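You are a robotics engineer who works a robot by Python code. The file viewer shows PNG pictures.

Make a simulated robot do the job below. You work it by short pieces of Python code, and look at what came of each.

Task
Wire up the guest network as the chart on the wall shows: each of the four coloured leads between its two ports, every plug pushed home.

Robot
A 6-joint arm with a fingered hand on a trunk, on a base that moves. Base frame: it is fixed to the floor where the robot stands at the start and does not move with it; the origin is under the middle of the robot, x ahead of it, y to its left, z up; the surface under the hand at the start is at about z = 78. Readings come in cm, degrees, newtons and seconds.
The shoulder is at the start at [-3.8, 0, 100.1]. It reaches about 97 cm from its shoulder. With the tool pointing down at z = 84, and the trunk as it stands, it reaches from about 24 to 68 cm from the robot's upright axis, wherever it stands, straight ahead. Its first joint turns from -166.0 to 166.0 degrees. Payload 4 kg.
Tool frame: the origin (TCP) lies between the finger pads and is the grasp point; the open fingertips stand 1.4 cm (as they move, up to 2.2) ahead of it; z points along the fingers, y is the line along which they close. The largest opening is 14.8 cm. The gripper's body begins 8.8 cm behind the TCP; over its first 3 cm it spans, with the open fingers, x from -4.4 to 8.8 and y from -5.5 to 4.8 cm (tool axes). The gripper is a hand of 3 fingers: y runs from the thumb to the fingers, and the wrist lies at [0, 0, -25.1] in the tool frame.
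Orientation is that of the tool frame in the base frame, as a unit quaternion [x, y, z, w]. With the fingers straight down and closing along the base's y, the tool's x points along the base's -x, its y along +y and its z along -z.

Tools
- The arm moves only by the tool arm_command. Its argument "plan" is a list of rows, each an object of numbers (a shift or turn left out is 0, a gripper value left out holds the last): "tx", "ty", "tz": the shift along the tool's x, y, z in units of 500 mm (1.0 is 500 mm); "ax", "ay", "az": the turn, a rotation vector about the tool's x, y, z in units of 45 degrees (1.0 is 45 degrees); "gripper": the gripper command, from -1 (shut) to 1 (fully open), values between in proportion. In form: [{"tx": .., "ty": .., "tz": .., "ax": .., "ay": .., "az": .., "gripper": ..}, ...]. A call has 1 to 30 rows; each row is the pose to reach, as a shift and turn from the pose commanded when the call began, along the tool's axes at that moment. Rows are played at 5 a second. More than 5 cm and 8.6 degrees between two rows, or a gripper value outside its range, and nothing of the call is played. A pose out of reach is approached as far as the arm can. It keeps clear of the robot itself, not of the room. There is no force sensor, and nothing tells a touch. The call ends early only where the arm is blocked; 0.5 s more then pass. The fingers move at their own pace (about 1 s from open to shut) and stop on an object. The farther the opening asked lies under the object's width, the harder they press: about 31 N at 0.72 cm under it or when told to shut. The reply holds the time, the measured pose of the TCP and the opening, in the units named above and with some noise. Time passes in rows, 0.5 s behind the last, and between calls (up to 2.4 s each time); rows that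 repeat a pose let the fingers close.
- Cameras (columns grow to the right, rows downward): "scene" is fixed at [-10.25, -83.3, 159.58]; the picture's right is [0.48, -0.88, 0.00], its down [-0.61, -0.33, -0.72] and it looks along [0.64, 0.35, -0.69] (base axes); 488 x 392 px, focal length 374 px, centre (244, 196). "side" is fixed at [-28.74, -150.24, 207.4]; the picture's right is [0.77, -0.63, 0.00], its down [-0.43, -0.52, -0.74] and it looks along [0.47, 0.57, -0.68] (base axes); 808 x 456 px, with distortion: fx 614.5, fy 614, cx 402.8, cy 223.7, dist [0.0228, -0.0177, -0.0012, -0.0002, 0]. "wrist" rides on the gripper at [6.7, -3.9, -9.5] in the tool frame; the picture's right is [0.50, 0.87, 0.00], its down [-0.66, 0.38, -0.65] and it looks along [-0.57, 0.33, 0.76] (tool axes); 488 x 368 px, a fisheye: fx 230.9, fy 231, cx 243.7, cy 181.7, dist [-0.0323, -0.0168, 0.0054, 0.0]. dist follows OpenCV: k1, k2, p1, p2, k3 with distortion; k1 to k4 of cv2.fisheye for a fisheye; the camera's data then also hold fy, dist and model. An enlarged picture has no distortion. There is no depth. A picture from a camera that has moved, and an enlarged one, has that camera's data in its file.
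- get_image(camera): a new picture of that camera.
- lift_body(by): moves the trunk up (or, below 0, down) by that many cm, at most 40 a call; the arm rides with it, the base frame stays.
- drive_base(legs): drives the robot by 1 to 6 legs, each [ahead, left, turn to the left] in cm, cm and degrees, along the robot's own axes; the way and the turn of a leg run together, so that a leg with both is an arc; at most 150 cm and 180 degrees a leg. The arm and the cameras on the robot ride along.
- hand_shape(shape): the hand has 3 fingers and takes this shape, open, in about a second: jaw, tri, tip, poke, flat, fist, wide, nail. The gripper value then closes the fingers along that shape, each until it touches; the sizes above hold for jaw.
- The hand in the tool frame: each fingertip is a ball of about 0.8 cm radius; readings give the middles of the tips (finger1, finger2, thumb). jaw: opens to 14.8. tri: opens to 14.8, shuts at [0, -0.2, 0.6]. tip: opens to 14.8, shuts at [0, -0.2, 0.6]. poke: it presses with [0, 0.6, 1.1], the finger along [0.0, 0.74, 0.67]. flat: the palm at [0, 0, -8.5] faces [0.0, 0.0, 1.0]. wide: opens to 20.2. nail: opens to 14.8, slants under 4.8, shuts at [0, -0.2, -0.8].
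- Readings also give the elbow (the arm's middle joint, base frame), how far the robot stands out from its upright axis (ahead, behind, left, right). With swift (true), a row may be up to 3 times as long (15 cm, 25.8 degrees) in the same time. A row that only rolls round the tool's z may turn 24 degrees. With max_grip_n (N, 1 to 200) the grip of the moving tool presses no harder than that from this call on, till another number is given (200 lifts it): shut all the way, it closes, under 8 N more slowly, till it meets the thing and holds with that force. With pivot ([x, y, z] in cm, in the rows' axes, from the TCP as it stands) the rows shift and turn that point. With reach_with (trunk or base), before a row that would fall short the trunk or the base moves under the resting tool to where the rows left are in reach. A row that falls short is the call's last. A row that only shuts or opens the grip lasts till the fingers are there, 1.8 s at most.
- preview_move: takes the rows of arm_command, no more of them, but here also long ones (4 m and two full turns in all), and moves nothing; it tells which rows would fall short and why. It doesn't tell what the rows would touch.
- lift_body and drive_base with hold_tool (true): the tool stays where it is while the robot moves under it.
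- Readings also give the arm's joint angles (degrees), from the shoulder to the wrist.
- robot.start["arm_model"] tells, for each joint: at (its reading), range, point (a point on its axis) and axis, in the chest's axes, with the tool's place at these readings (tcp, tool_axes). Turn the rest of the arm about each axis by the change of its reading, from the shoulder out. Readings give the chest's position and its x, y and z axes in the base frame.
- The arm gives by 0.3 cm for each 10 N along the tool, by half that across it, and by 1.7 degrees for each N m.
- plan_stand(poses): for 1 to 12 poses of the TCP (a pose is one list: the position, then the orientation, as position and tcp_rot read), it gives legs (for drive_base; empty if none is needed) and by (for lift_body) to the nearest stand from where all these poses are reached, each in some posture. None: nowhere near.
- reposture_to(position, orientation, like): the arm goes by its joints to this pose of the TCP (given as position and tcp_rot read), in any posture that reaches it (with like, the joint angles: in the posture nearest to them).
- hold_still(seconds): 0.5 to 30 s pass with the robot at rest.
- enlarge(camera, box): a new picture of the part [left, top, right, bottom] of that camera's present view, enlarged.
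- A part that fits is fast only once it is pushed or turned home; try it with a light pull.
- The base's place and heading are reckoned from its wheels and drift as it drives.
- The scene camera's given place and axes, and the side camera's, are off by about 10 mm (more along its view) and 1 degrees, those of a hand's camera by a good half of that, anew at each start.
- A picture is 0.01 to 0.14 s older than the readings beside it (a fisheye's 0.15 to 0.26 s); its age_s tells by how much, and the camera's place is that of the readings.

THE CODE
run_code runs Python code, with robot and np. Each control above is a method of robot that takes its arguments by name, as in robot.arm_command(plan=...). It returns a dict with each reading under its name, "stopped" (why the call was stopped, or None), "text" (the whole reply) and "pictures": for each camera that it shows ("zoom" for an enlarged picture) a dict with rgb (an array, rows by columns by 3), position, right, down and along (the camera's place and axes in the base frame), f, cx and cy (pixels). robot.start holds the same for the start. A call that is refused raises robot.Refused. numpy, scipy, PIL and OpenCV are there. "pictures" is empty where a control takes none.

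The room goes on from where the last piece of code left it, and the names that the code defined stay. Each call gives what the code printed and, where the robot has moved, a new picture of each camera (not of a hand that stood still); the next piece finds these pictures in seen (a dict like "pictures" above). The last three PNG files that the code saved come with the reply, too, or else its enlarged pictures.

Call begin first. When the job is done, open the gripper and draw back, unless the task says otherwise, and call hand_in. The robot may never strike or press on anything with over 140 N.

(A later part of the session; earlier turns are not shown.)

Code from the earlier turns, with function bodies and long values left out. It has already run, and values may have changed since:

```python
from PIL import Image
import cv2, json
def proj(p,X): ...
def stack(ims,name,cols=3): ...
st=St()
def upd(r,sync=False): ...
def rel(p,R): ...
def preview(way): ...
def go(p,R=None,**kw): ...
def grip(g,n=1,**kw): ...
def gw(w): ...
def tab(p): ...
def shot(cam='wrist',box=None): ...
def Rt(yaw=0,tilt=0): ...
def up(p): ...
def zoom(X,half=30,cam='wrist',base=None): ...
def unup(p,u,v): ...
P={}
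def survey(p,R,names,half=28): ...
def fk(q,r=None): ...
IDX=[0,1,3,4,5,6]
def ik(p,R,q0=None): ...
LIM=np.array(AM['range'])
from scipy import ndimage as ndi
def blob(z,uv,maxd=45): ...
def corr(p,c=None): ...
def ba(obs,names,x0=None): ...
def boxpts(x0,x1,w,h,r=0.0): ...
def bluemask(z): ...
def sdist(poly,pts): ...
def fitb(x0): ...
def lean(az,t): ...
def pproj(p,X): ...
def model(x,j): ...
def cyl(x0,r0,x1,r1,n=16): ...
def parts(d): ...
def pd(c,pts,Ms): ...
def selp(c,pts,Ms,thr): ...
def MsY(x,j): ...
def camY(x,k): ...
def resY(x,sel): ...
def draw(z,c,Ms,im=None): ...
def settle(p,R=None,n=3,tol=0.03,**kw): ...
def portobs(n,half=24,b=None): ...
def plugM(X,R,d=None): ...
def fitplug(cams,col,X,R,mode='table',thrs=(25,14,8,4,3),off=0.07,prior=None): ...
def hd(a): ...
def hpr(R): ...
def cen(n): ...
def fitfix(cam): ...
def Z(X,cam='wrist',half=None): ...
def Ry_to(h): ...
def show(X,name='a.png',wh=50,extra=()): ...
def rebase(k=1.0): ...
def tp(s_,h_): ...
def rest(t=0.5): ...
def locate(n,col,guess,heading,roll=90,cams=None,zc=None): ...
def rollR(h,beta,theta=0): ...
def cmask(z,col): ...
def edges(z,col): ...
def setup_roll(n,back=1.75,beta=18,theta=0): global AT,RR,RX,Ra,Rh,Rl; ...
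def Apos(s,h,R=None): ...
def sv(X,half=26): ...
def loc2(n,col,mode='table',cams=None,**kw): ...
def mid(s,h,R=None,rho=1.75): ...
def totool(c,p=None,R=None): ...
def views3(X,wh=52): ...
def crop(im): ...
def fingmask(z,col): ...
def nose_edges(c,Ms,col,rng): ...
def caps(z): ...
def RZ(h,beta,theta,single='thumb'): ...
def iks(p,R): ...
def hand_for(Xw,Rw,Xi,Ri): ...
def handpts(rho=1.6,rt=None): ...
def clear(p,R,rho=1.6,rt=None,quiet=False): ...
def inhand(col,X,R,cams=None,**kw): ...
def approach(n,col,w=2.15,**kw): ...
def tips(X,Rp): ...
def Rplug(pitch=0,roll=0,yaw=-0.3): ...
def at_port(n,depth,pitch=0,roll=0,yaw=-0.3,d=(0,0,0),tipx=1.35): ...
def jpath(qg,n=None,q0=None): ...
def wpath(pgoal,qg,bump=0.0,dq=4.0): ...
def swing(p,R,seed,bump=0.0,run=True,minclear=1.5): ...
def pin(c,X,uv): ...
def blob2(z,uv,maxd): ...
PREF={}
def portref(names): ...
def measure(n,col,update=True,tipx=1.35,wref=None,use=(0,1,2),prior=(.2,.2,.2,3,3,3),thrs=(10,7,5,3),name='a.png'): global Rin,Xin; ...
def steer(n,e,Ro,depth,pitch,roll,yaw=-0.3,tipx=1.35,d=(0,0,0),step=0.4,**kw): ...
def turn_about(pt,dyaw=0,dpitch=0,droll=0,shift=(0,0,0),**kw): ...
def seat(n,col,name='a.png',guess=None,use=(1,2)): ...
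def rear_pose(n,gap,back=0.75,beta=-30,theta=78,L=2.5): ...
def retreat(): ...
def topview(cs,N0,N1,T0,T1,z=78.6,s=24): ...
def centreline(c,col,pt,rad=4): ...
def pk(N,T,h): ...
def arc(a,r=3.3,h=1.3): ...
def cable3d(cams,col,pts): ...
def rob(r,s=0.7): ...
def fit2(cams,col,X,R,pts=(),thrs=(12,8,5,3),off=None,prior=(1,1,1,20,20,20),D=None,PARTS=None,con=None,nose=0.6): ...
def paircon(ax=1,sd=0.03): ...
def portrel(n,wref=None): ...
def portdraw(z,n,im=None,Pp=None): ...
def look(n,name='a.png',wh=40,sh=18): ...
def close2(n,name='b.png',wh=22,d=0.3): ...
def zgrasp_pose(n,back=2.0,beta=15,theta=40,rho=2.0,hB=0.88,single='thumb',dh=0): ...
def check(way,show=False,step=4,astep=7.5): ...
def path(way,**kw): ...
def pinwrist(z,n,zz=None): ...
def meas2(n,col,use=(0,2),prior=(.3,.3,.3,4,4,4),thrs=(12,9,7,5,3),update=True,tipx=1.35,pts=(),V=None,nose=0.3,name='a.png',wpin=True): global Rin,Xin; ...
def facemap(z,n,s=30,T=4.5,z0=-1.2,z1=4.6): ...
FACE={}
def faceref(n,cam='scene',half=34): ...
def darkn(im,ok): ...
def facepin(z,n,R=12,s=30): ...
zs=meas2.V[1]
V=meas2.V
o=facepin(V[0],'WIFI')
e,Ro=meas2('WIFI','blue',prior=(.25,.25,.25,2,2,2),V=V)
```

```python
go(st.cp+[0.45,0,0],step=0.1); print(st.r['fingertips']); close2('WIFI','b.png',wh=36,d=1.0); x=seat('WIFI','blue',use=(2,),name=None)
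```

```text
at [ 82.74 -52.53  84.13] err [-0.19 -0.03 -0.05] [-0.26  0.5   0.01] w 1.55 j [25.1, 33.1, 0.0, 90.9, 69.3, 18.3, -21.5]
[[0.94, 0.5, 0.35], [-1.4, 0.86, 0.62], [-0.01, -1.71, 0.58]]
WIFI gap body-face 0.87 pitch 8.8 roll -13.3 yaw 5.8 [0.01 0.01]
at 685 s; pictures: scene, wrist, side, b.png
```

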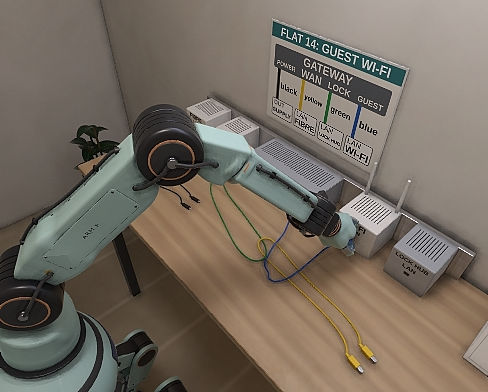

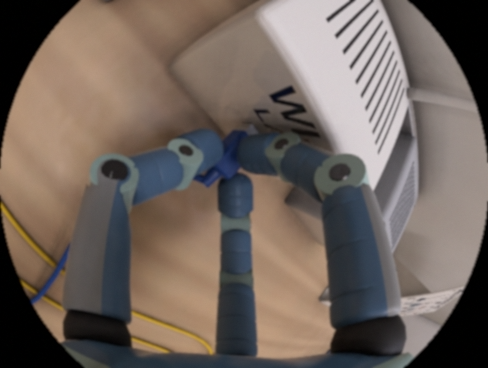

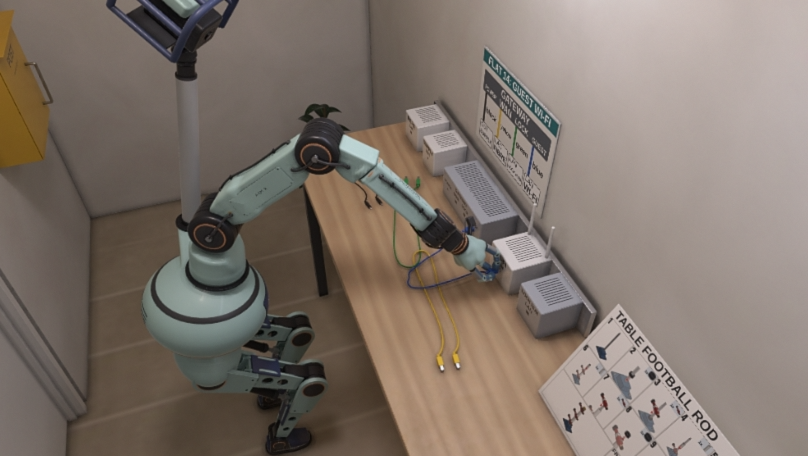

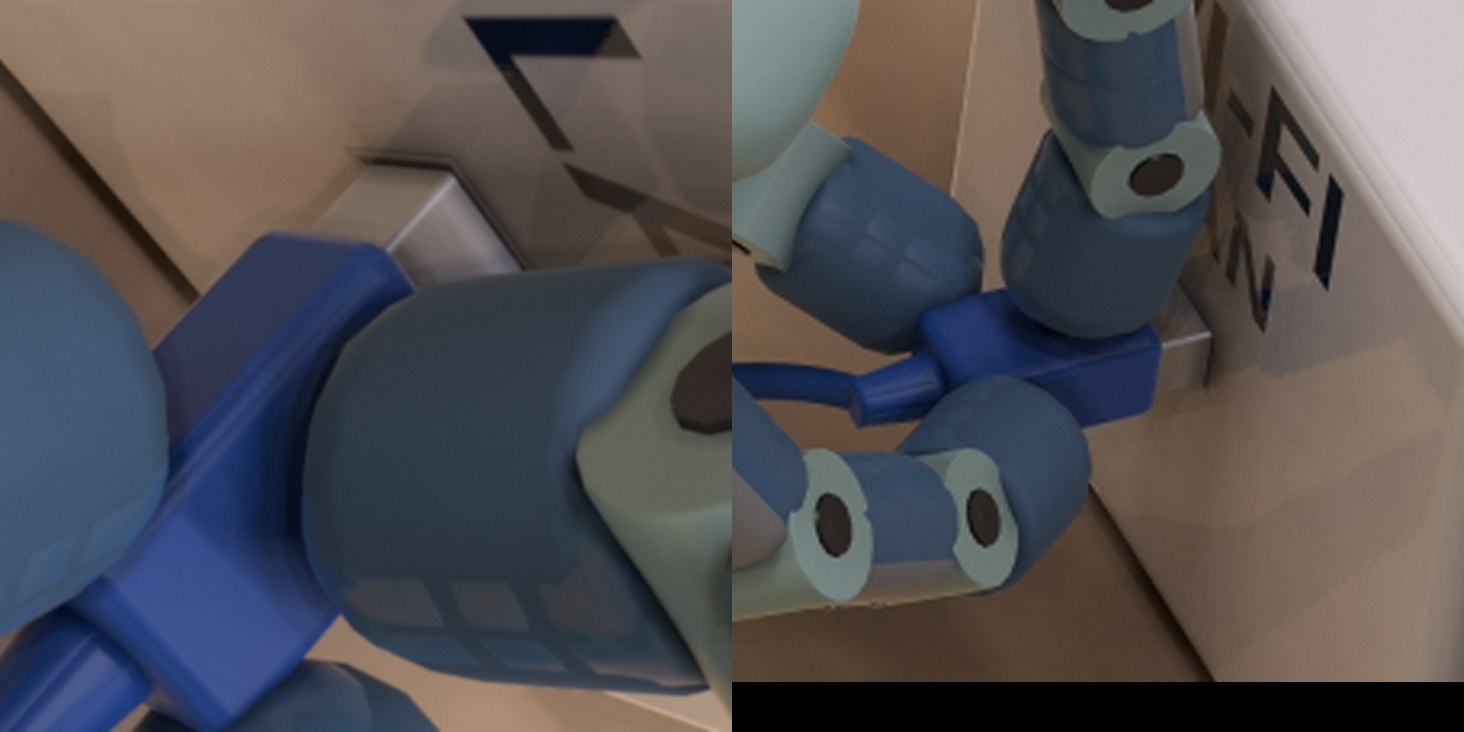

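```python
clear(st.p,st.R,1.6)
go(st.cp+[0.3,0,0],step=0.1); print(st.r['fingertips']); close2('WIFI','b.png',wh=50,d=1.0)
pass
```

```text
table: [('thtip', np.float64(4.16)), ('f2tip', np.float64(4.17)), ('thdip', np.float64(4.78)), ('f2dip', np.float64(4.79))] boxes: [('f1dip', np.float64(0.07)), ('f1tip', np.float64(0.32)), ('f1mid', np.float64(0.52))]
at [ 83.1  -52.54  84.04] err [-0.13 -0.04 -0.14] [-0.12  0.44  0.06] w 1.68 j [25.0, 33.5, 0.0, 90.1, 68.3, 18.4, -20.5]
[[0.94, 0.5, 0.35], [-1.34, 0.78, 0.55], [-0.03, -1.49, 0.48]]
at 686 s; pictures: scene, wrist, side, b.png
```

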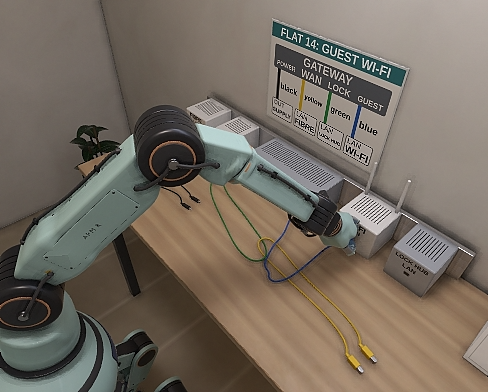

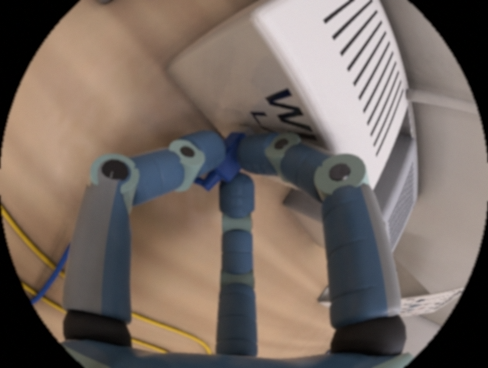

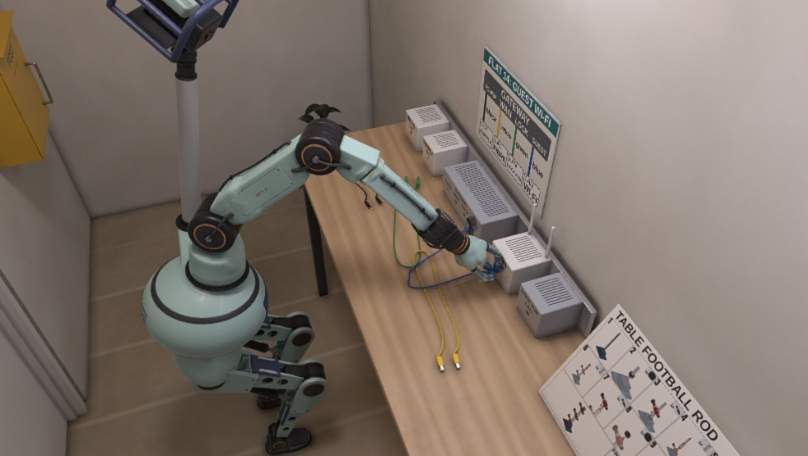

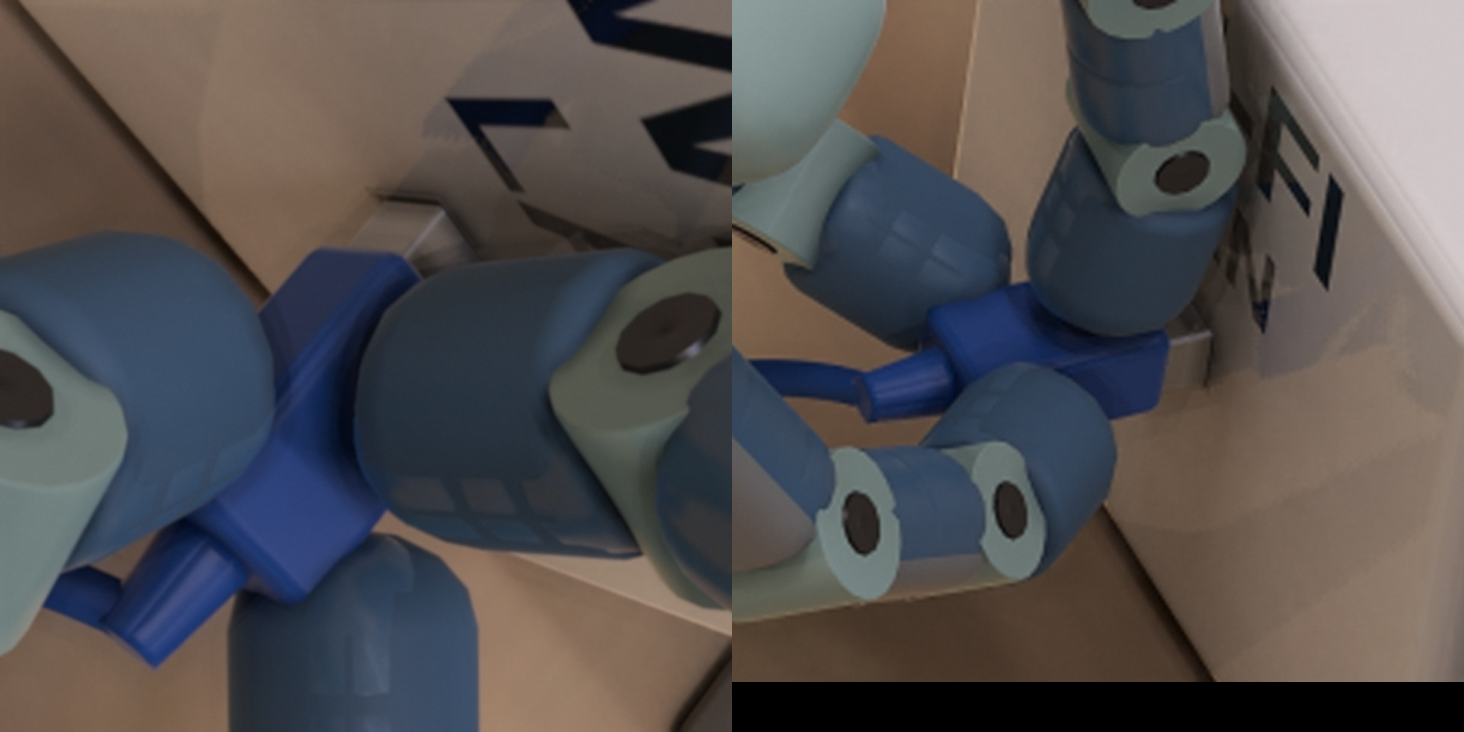

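```python
ft=np.array(st.r['fingertips']); piv=st.cp+st.cR@((ft[1]+ft[2])/2)
go(st.cp+[-0.08,0,0],step=0.1,quiet=True)
turn_about(piv,0,-10,0,astep=1.5,step=0.3); 
grip(gw(2.1),3); go(st.cp+[-0.4,0,0],step=0.2,quiet=True); grip(gw(2.7),3); go(st.cp+[-1.0,0,0.1],step=0.25)
close2('WIFI','b.png',wh=50,d=1.5)
def rear_pose(n,gap,back=0.75,beta=-30,theta=78,L=2.5,single='thumb',yaw=-0.3):
    R=RZ(yaw,beta,theta,single); c_=P[n]+[-(gap+L+back),0,0]
    return c_-R@[0,0,0.6],R
for th in(70,75,78):
    p,R=rear_pose('WIFI',0.6,1.0,0,th,single='f1'); clear(p,R,2.1); print(iks(p,R))
```

```text
at [ 82.97 -52.57  84.08] err [-0.02 -0.07 -0.11] [0.05 0.46 0.03] w 1.66 j [26.3, 33.4, 0.0, 97.4, 114.4, 23.1, -66.3]
grip 2.0 [[0.98, 0.55, 0.38], [-1.42, 0.89, 0.47], [0.0, -1.69, 0.46]] None
grip 2.69 [[1.83, 0.98, 0.54], [-1.8, 1.1, 0.53], [0.01, -2.11, 0.54]] None
at [ 81.55 -52.48  84.08] err [-0.04  0.02 -0.21] [0.01 0.56 0.  ] w 2.58 j [27.0, 32.1, 0.0, 100.2, 116.5, 24.2, -69.2]
table: [('f2dip', np.float64(2.69)), ('thdip', np.float64(2.69)), ('f2pip', np.float64(2.96)), ('thpip', np.float64(2.96))] boxes: [('f1tip', np.float64(2.67)), ('f1dip', np.float64(3.56)), ('thtip', np.float64(3.75))]
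[[30, 39, 0, 107, 141, 53, -99], [30, 39, 0, 107, -39, -53, 81]]
table: [('f2dip', np.float64(2.5)), ('thdip', np.float64(2.5)), ('f2pip', np.float64(2.52)), ('thpip', np.float64(2.52))] boxes: [('f1tip', np.float64(2.85)), ('thtip', np.float64(3.66)), ('f2tip', np.float64(3.66))]
[[30, 42, 0, 108, 144, 60, -102], [30, 42, 0, 108, -36, -60, 78]]
table: [('thpip', np.float64(2.26)), ('f2pip', np.float64(2.26)), ('f2dip', np.float64(2.4)), ('thdip', np.float64(2.4))] boxes: [('f1tip', np.float64(2.96)), ('thtip', np.float64(3.61)), ('f2tip', np.float64(3.61))]
[[30, 43, 0, 107, 145, 65, -104], [30, 43, 0, 107, -35, -65, 76]]
at 693 s; pictures: scene, wrist, side, b.png
```

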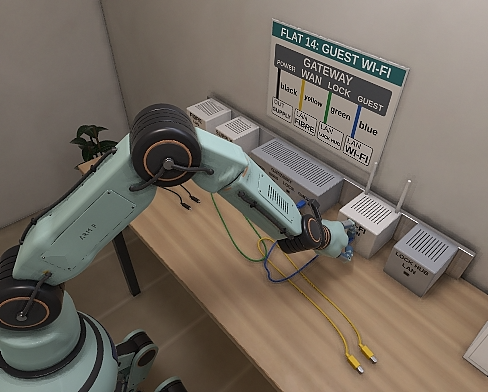

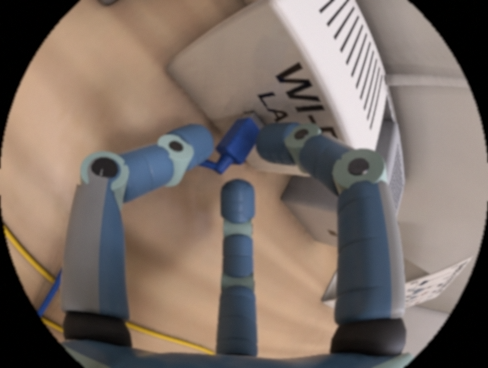

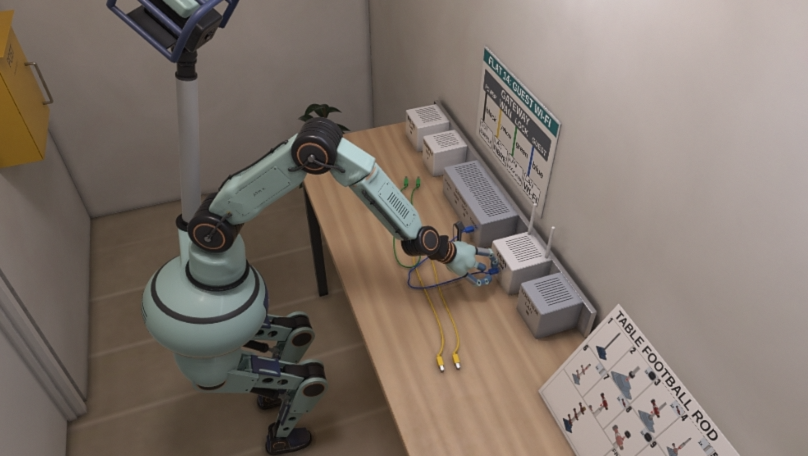

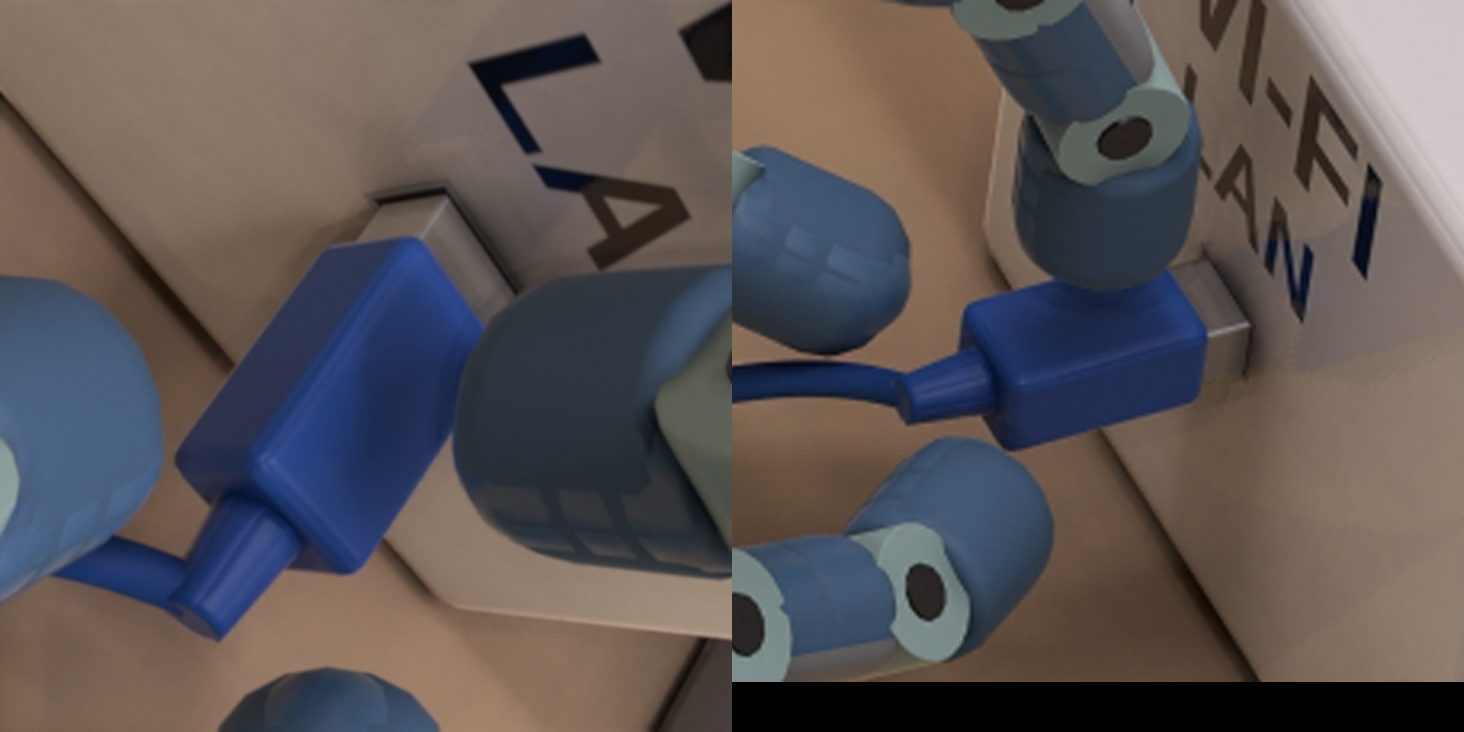

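```python
print(LIM[IDX].tolist())
p,R=rear_pose('WIFI',0.6,1.0,0,78,single='f1')
go(p,R,step=0.4,astep=3); rest()
def seat2(n,col,gap=0.6,name='a.png',use=(0,2),pinw=True):
    """seated plug: gap, pitch, roll, yaw from pinned views"""
    ctr=P[n]-[1.6,0,-0.3]; V=[]
    for k in use:
        z=Z(ctr,['wrist','scene','side'][k],[66,24,26][k])
        if k==0:
            o=facepin(z,n) if pinw else None; z['sd']=0.15 if o is None else 0.03
            if o is not None: z['position']=z['position']+o
        else: z['position']=z['position']+PREF[n,z['cam']]; z['sd']=0.02
        V.append(z)
    con=lambda X,R:(R.T@(P[n]-X))[1:]/0.04
    Xo,Ro,ims=fit2(V,col,P[n]-[gap,0,0],Rplug(),thrs=(16,12,9,6,4,3),off=[z['sd'] for z in V],prior=(1,.3,.3,2,3,3),con=con,nose=0.0)
    g=(Ro.T@(P[n]-Xo))[0]; print(n,'gap %.2f'%g,'hpr',hpr(Ro),'off',fit2.off.round(2).tolist())
    X2=Xo-(fit2.off[0]+V[0]['position']-corr_pos(V[0]) if False else 0)
    if name: stack([cv2.resize(i,None,fx=1.5,fy=1.5,interpolation=cv2.INTER_CUBIC) for i in ims] if len(ims)<3 else ims,name)
    seat2.pose=(Xo,Ro); seat2.V=V; return g
g=seat2('WIFI','blue'); print(tips(*seat2.pose))
```

```text
[[-164.0, 164.0], [-84.0, 118.0], [2.0, 147.0], [-164.0, 164.0], [-115.0, 115.0], [-172.0, 172.0]]
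at [ 80.66 -52.78  82.97] err [-0.03 -0.12 -0.11] [0.03 0.42 0.22] w 2.57 j [30.6, 43.3, 0.0, 107.2, 144.4, 64.1, -103.4]
rest [ 80.67 -52.75  82.97] fk [ 80.65 -52.78  83.  ] cmd [ 80.68 -52.65  83.08]
facepin 0.79 [-0.02 -0.17  0.14]
WIFI gap 0.53 hpr [-1.4  -1.29 -0.91] off [[-0.01, -0.01, -0.02], [0.01, 0.0, 0.01]]
[[-3.15, -0.15, 1.99], [-3.85, -2.03, -1.04], [-3.91, 1.75, -1.07]]
at 695 s; pictures: scene, wrist, side, a.png
```

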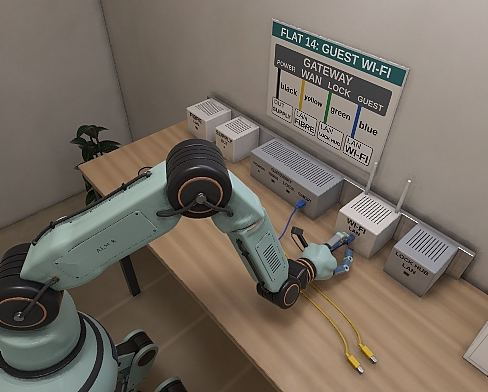

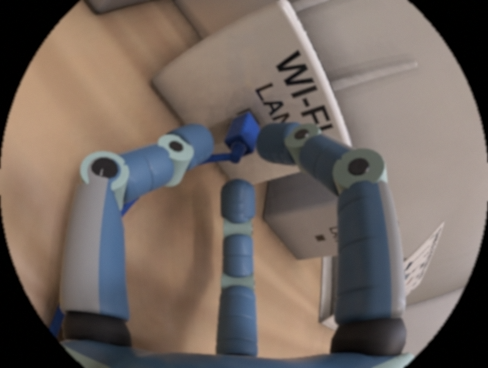

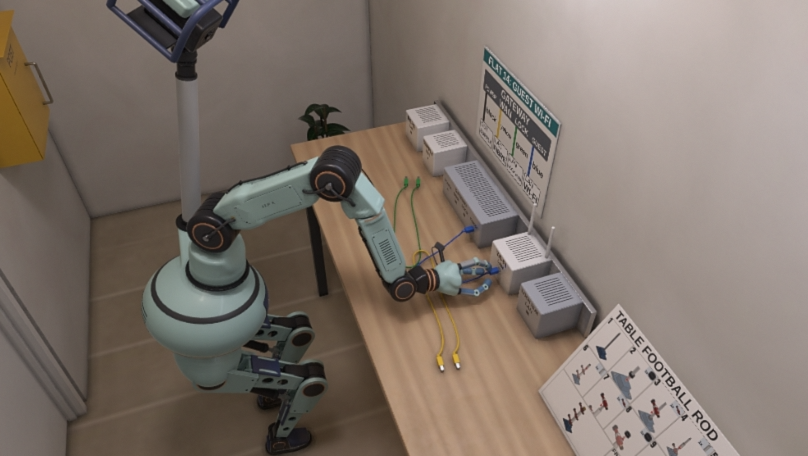

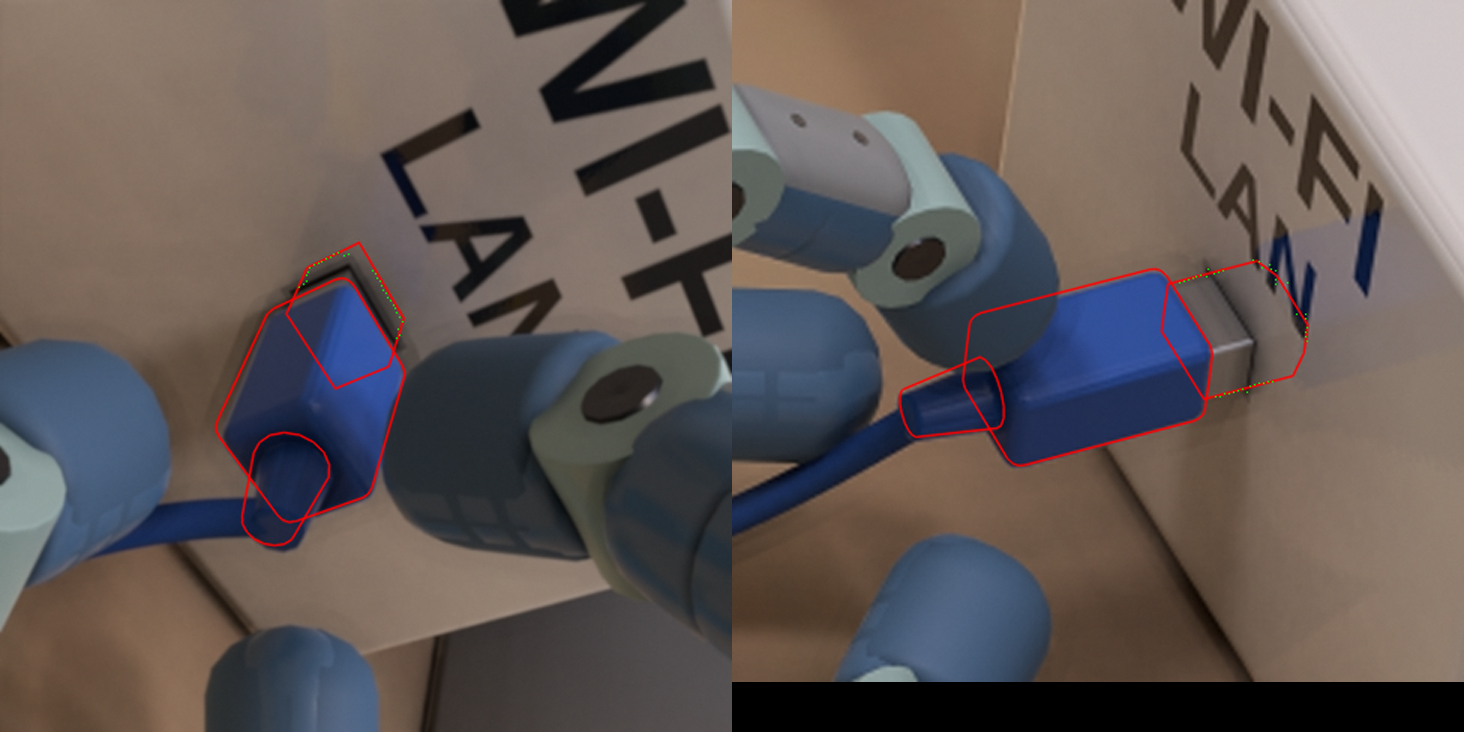

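```python
go(st.cp+[0.2,0.27,-0.06],step=0.15)
grip(gw(1.2),3,max_grip_n=10); grip(-1,1)
def push(d,n=1):
    for k in range(n):
        go(st.cp+[d,0,0],step=0.12,quiet=True); print('lag',st.cp-st.p,'tips',st.r['fingertips'],st.r['grip_width'])
push(0.35,2); g=seat2('WIFI','blue',g)
```

```text
at [ 80.89 -52.27  83.02] err [ 0.    0.11 -0.  ] [0.03 0.42 0.22] w 2.57 j [30.2, 43.2, 0.0, 107.3, 144.8, 64.1, -103.6]
grip 1.11 [[1.19, 0.67, 0.59], [-1.19, 0.69, 0.62], [-0.01, -1.55, 0.64]] None
grip 0.0 [[0.97, 0.6, 0.68], [-0.78, 0.73, 0.85], [-0.05, -0.73, 0.7]] None
lag [0.37 0.03 0.09] tips [[0.89, 0.51, 0.73], [-0.8, 0.52, 0.67], [-0.02, -0.9, 0.69]] 0.0
lag [ 0.41  0.17 -0.01] tips [[0.89, 0.51, 0.73], [-0.8, 0.52, 0.67], [-0.02, -0.9, 0.69]] 0.0
facepin 0.83 [ 0.02 -0.08  0.13]
WIFI gap 0.21 hpr [-0.7   0.83 -1.71] off [[-0.0, -0.0, -0.01], [0.0, -0.0, 0.0]]
at 701 s; pictures: scene, wrist, side, a.png
```

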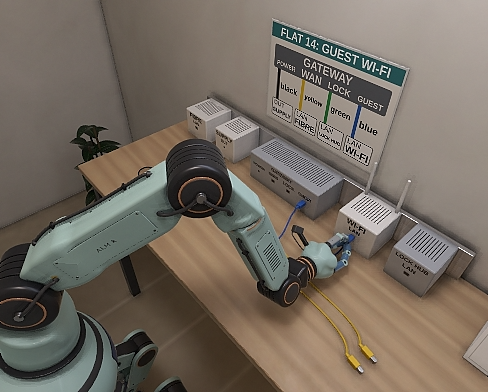

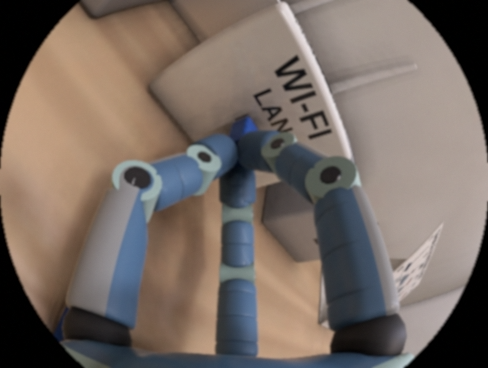

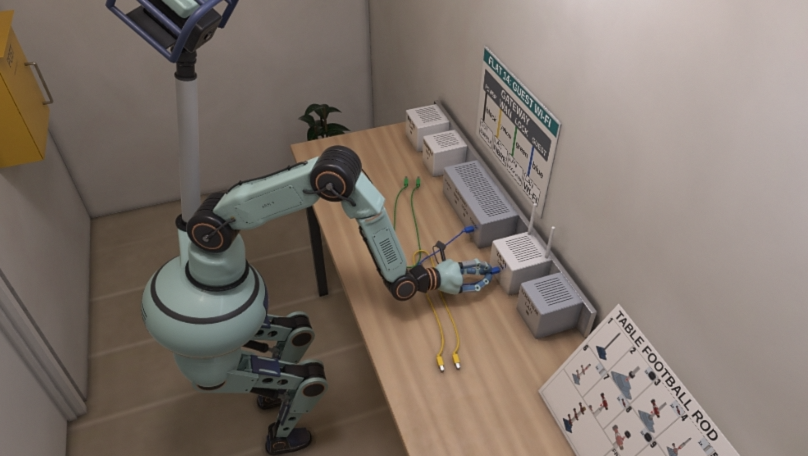

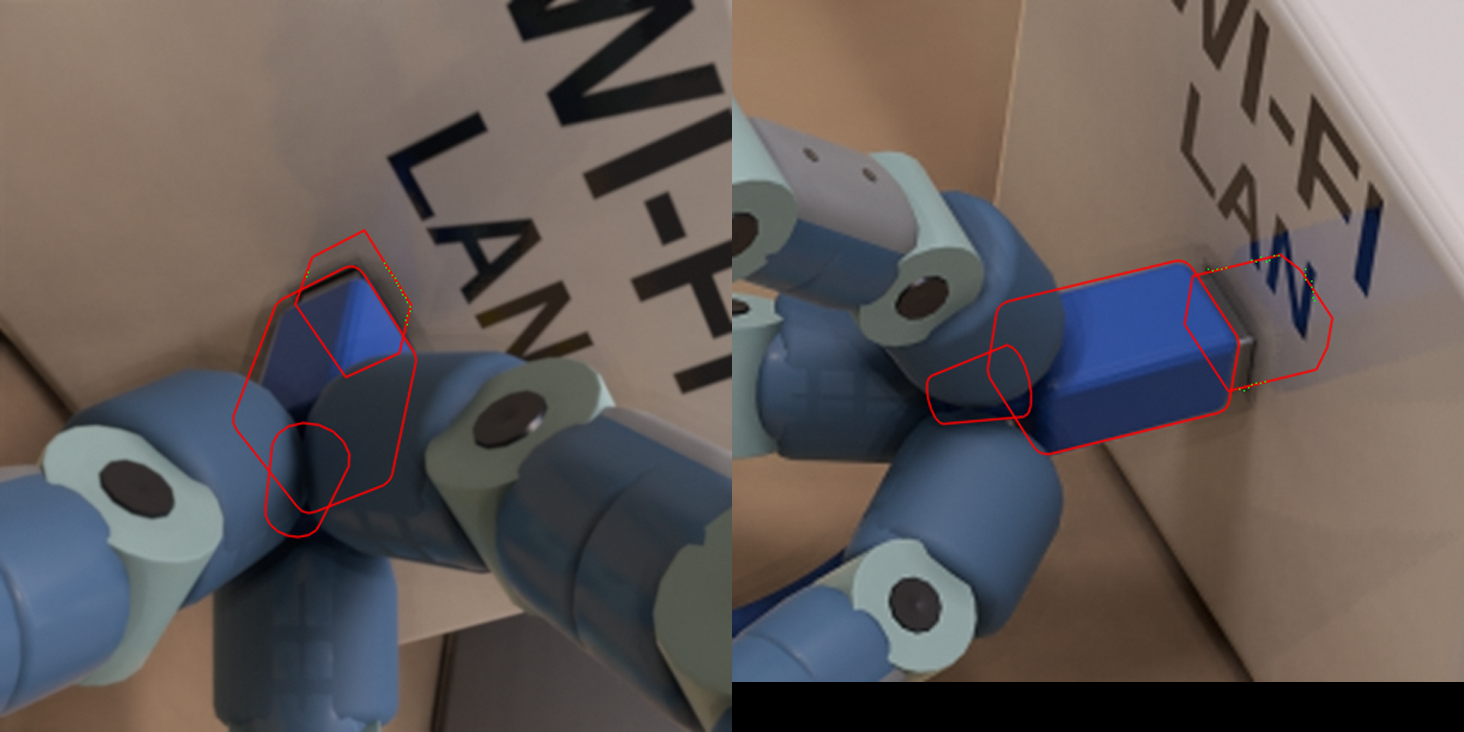

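```python
push(0.3,1); g=seat2('WIFI','blue',g,'b.png')
push(0.25,1); g=seat2('WIFI','blue',g)
```

```text
lag [ 0.55  0.11 -0.05] tips [[0.89, 0.51, 0.73], [-0.8, 0.52, 0.67], [-0.02, -0.9, 0.69]] 0.0
facepin 0.81 [-0.01 -0.11  0.1 ]
WIFI gap -0.01 hpr [-0.03  1.56 -0.94] off [[-0.0, -0.0, -0.01], [0.0, -0.0, 0.0]]
lag [ 0.77  0.11 -0.04] tips [[0.89, 0.39, 0.64], [-0.8, 0.52, 0.67], [-0.02, -0.9, 0.69]] 0.0
facepin 0.80 [ 0.01 -0.04  0.08]
WIFI gap -0.02 hpr [ 0.11  1.28 -0.26] off [[0.0, 0.01, -0.01], [-0.0, -0.0, -0.0]]
at 702 s; pictures: scene, wrist, side, b.png, a.png
```

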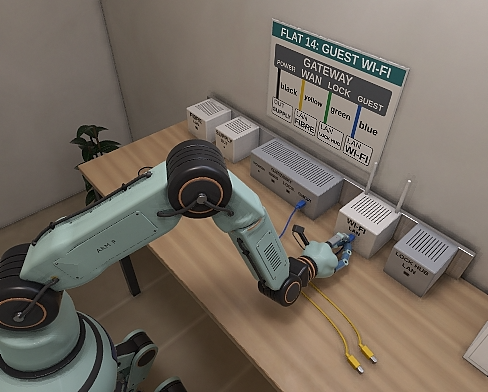

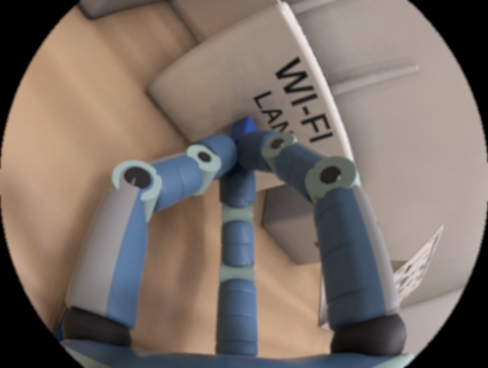

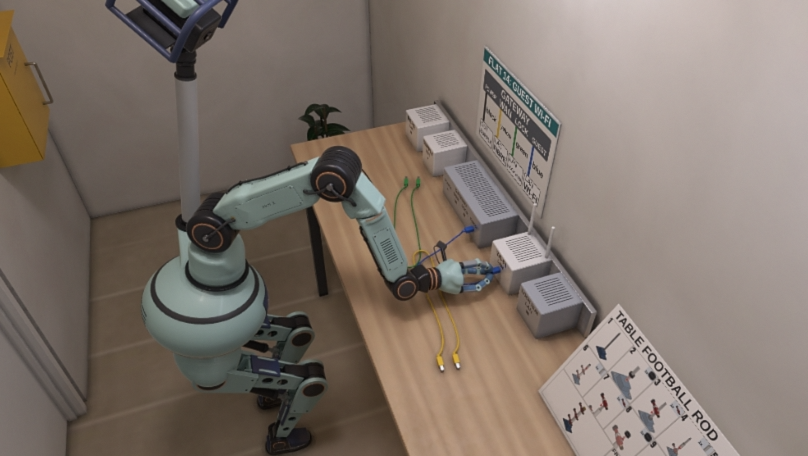

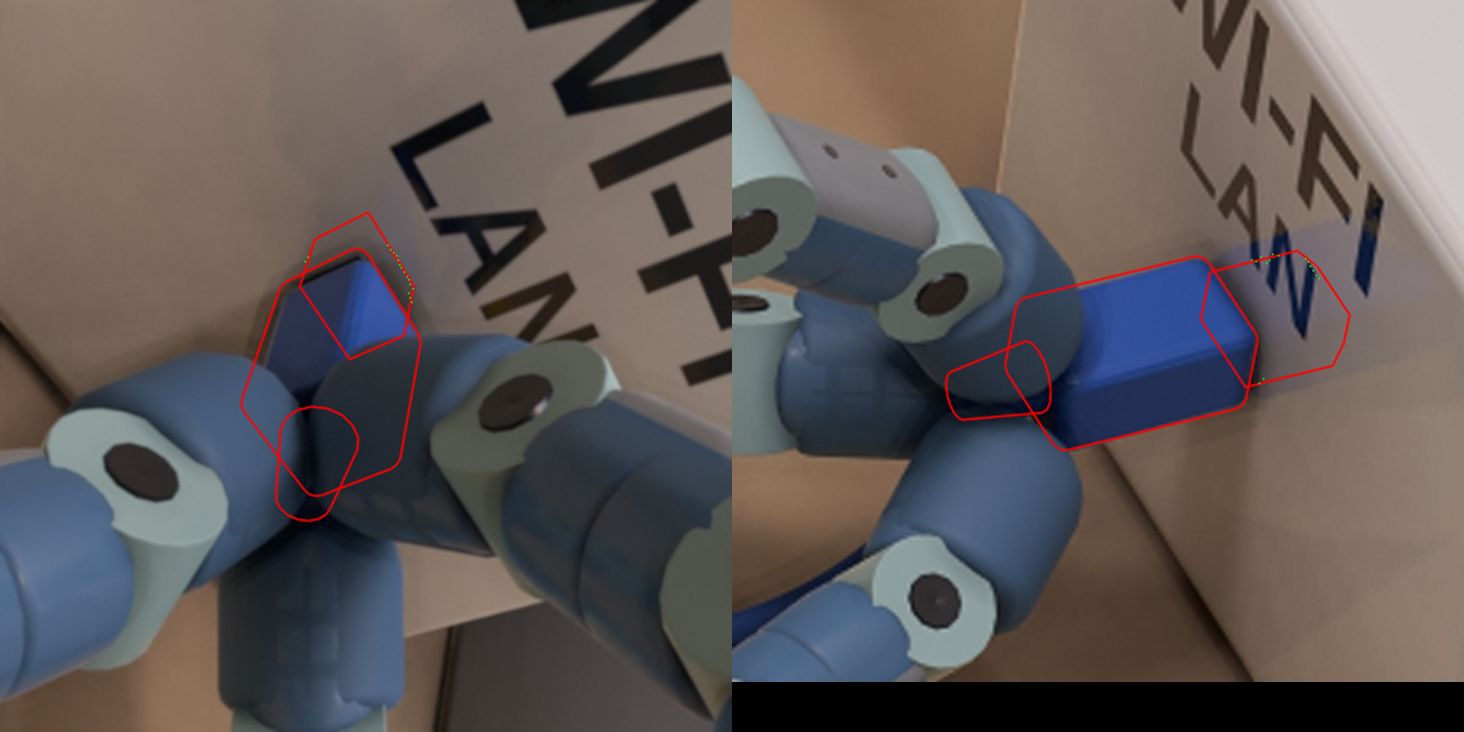

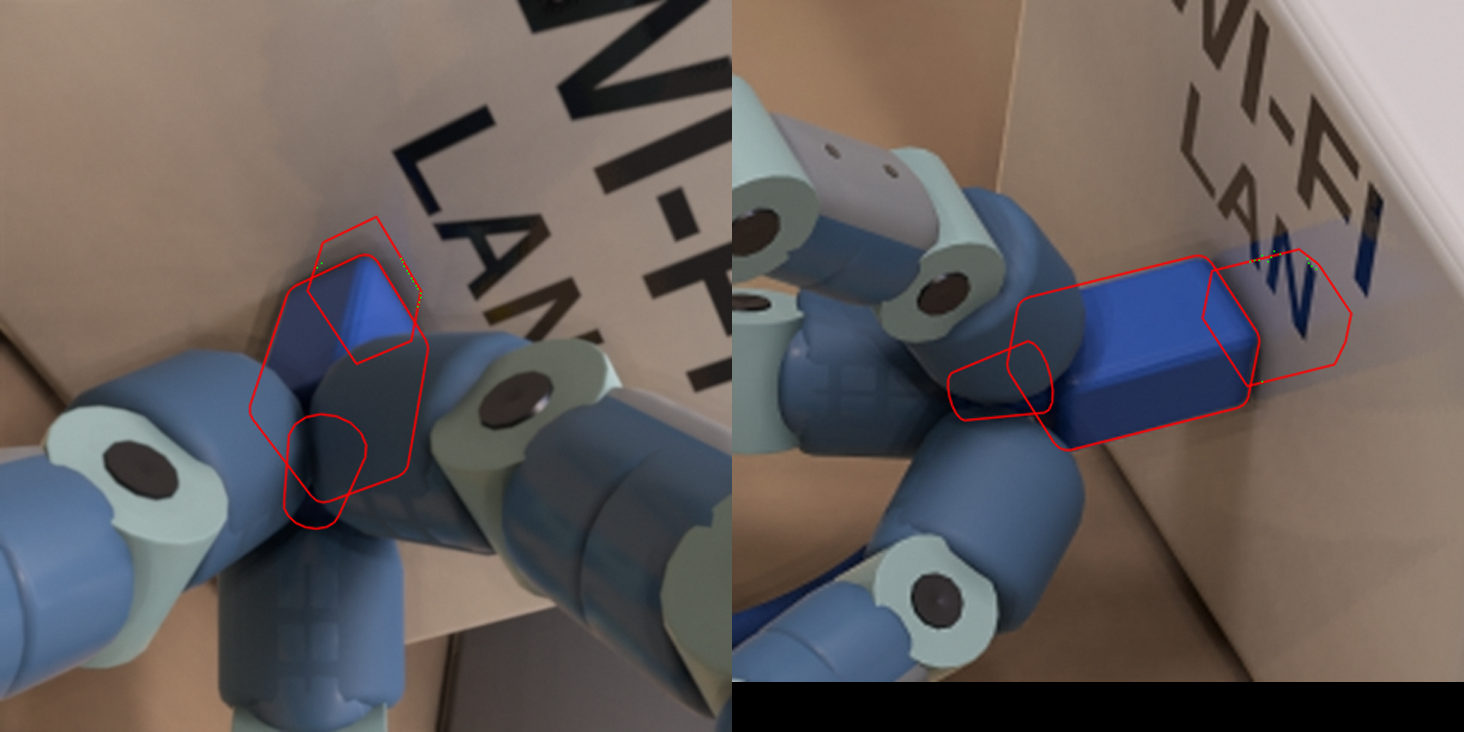

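```python
def unplughand(n,col,pull=0.95):
    go(st.cp+[-pull,0,0],step=0.15,quiet=True); print('lag at pull',st.cp-st.p)
    grip(gw(2.8),4,max_grip_n=4)
    path([(st.cp+[-1.0,0,1.2],st.cR),(st.cp+[-2.5,0,4],st.cR),(st.cp+[-5,0,9],st.cR)],step=0.8)
unplughand('WIFI','blue')
swing([68,-35,100],Rt(0,0),[10,15,0,100,0,55,0],bump=2) if False else None
x=seat('WIFI','blue')
print(st.r['joint angles'])
```

```text
lag at pull [-0.13  0.09 -0.06]
grip 2.9 [[1.92, 1.06, 0.59], [-1.93, 1.12, 0.46], [0.0, -2.15, 0.52]] None
at [ 76.23 -52.55  91.88] err [ 0.05 -0.17 -0.14] [0.14 0.26 0.17] w 2.9 j [34.5, 28.7, 0.0, 117.9, 139.1, 62.5, -98.9]
WIFI gap body-face -0.04 pitch -2.7 roll -11.7 yaw -3.7 [-0.02  0.07]
[34.5, 28.7, 0.0, 117.9, 139.1, 62.5, -98.9]
at 708 s; pictures: scene, wrist, side, a.png
```

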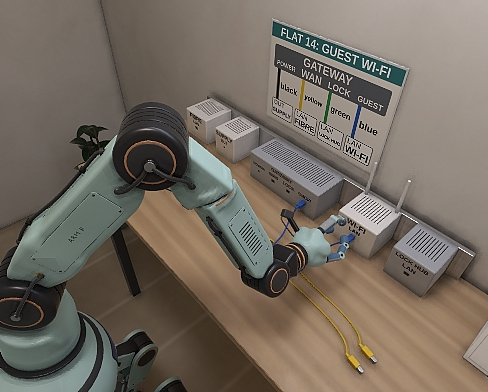

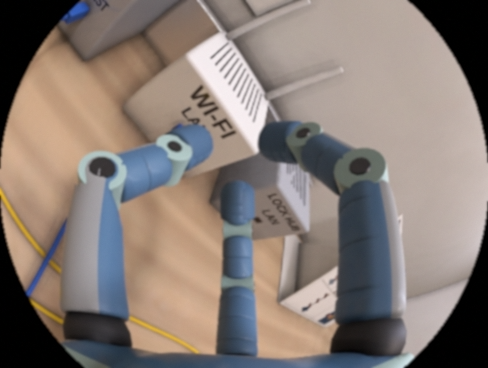

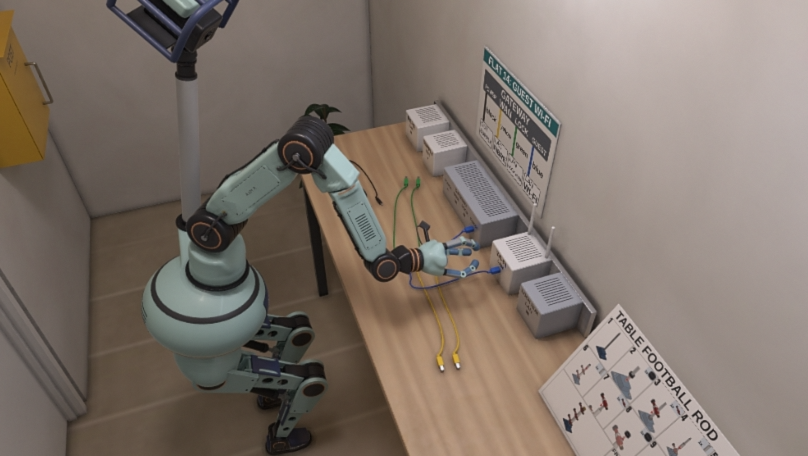

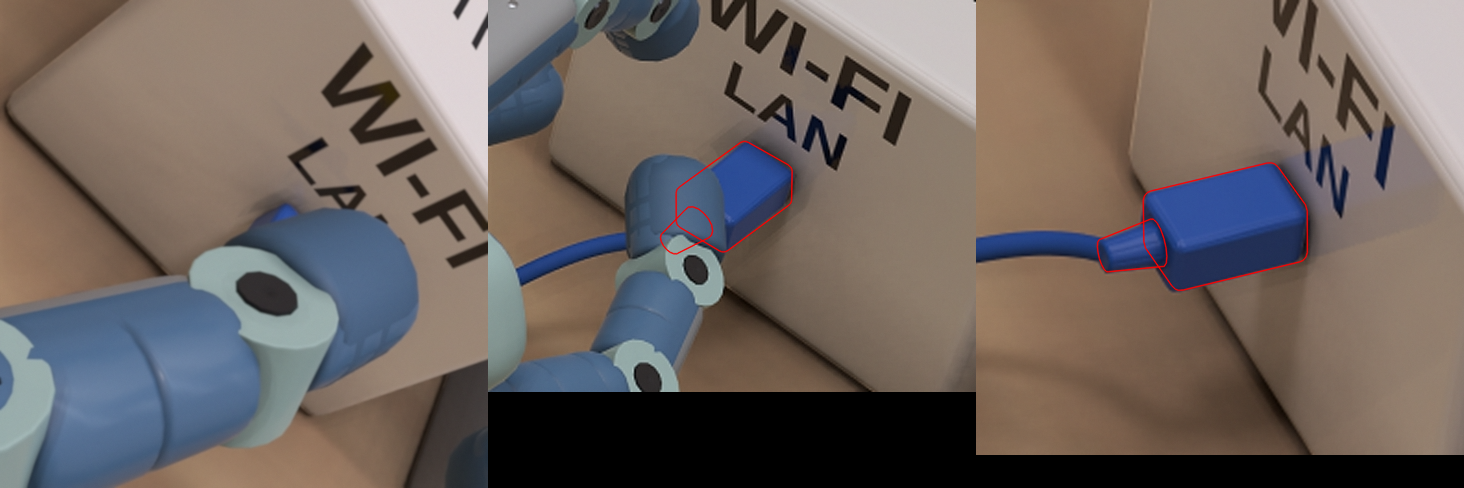

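```python
go(st.cp+[-5,0,8],step=3,quiet=True)
q=iks([55,-45,104],RZ(0,0,10,'f1')); print(q)
swing([55,-45,104],RZ(0,0,10,'f1'),[30,0,0,110,0,60,30],bump=2)
ims=[]
for n in('FIBRE','SUPPLY','POWER','WAN','LOCK','HUB'):
    a=faceref(n,'scene'); FACE[n,'scene']=FACE[n]; b=faceref(n,'side',30); FACE[n,'side']=FACE[n]; ims+=[a,b]
stack(ims,'b.png',6)
cs=Z([70,-30,78.6],'side',190)
Image.fromarray(topview(cs,46,92,-85,30,s=12)).save('a.png')
```

```text
[[31, -8, 0, 109, -167, -61, -157], [31, -8, 0, 109, 13, 61, 24]]
goal [ 31.13  -7.9    0.   108.7   12.54  61.42  23.5 ] min clear [19.62 17.19] n 30 j3 max 125.12405190796387
at [ 55.03 -45.25 103.95] err [ 0.03 -0.25 -0.05] [-0.02  0.4  -0.18] w 2.91 j [31.1, -7.4, 0.0, 108.2, 12.2, 61.7, 23.9]
at 716 s; pictures: scene, wrist, side, b.png, a.png
```

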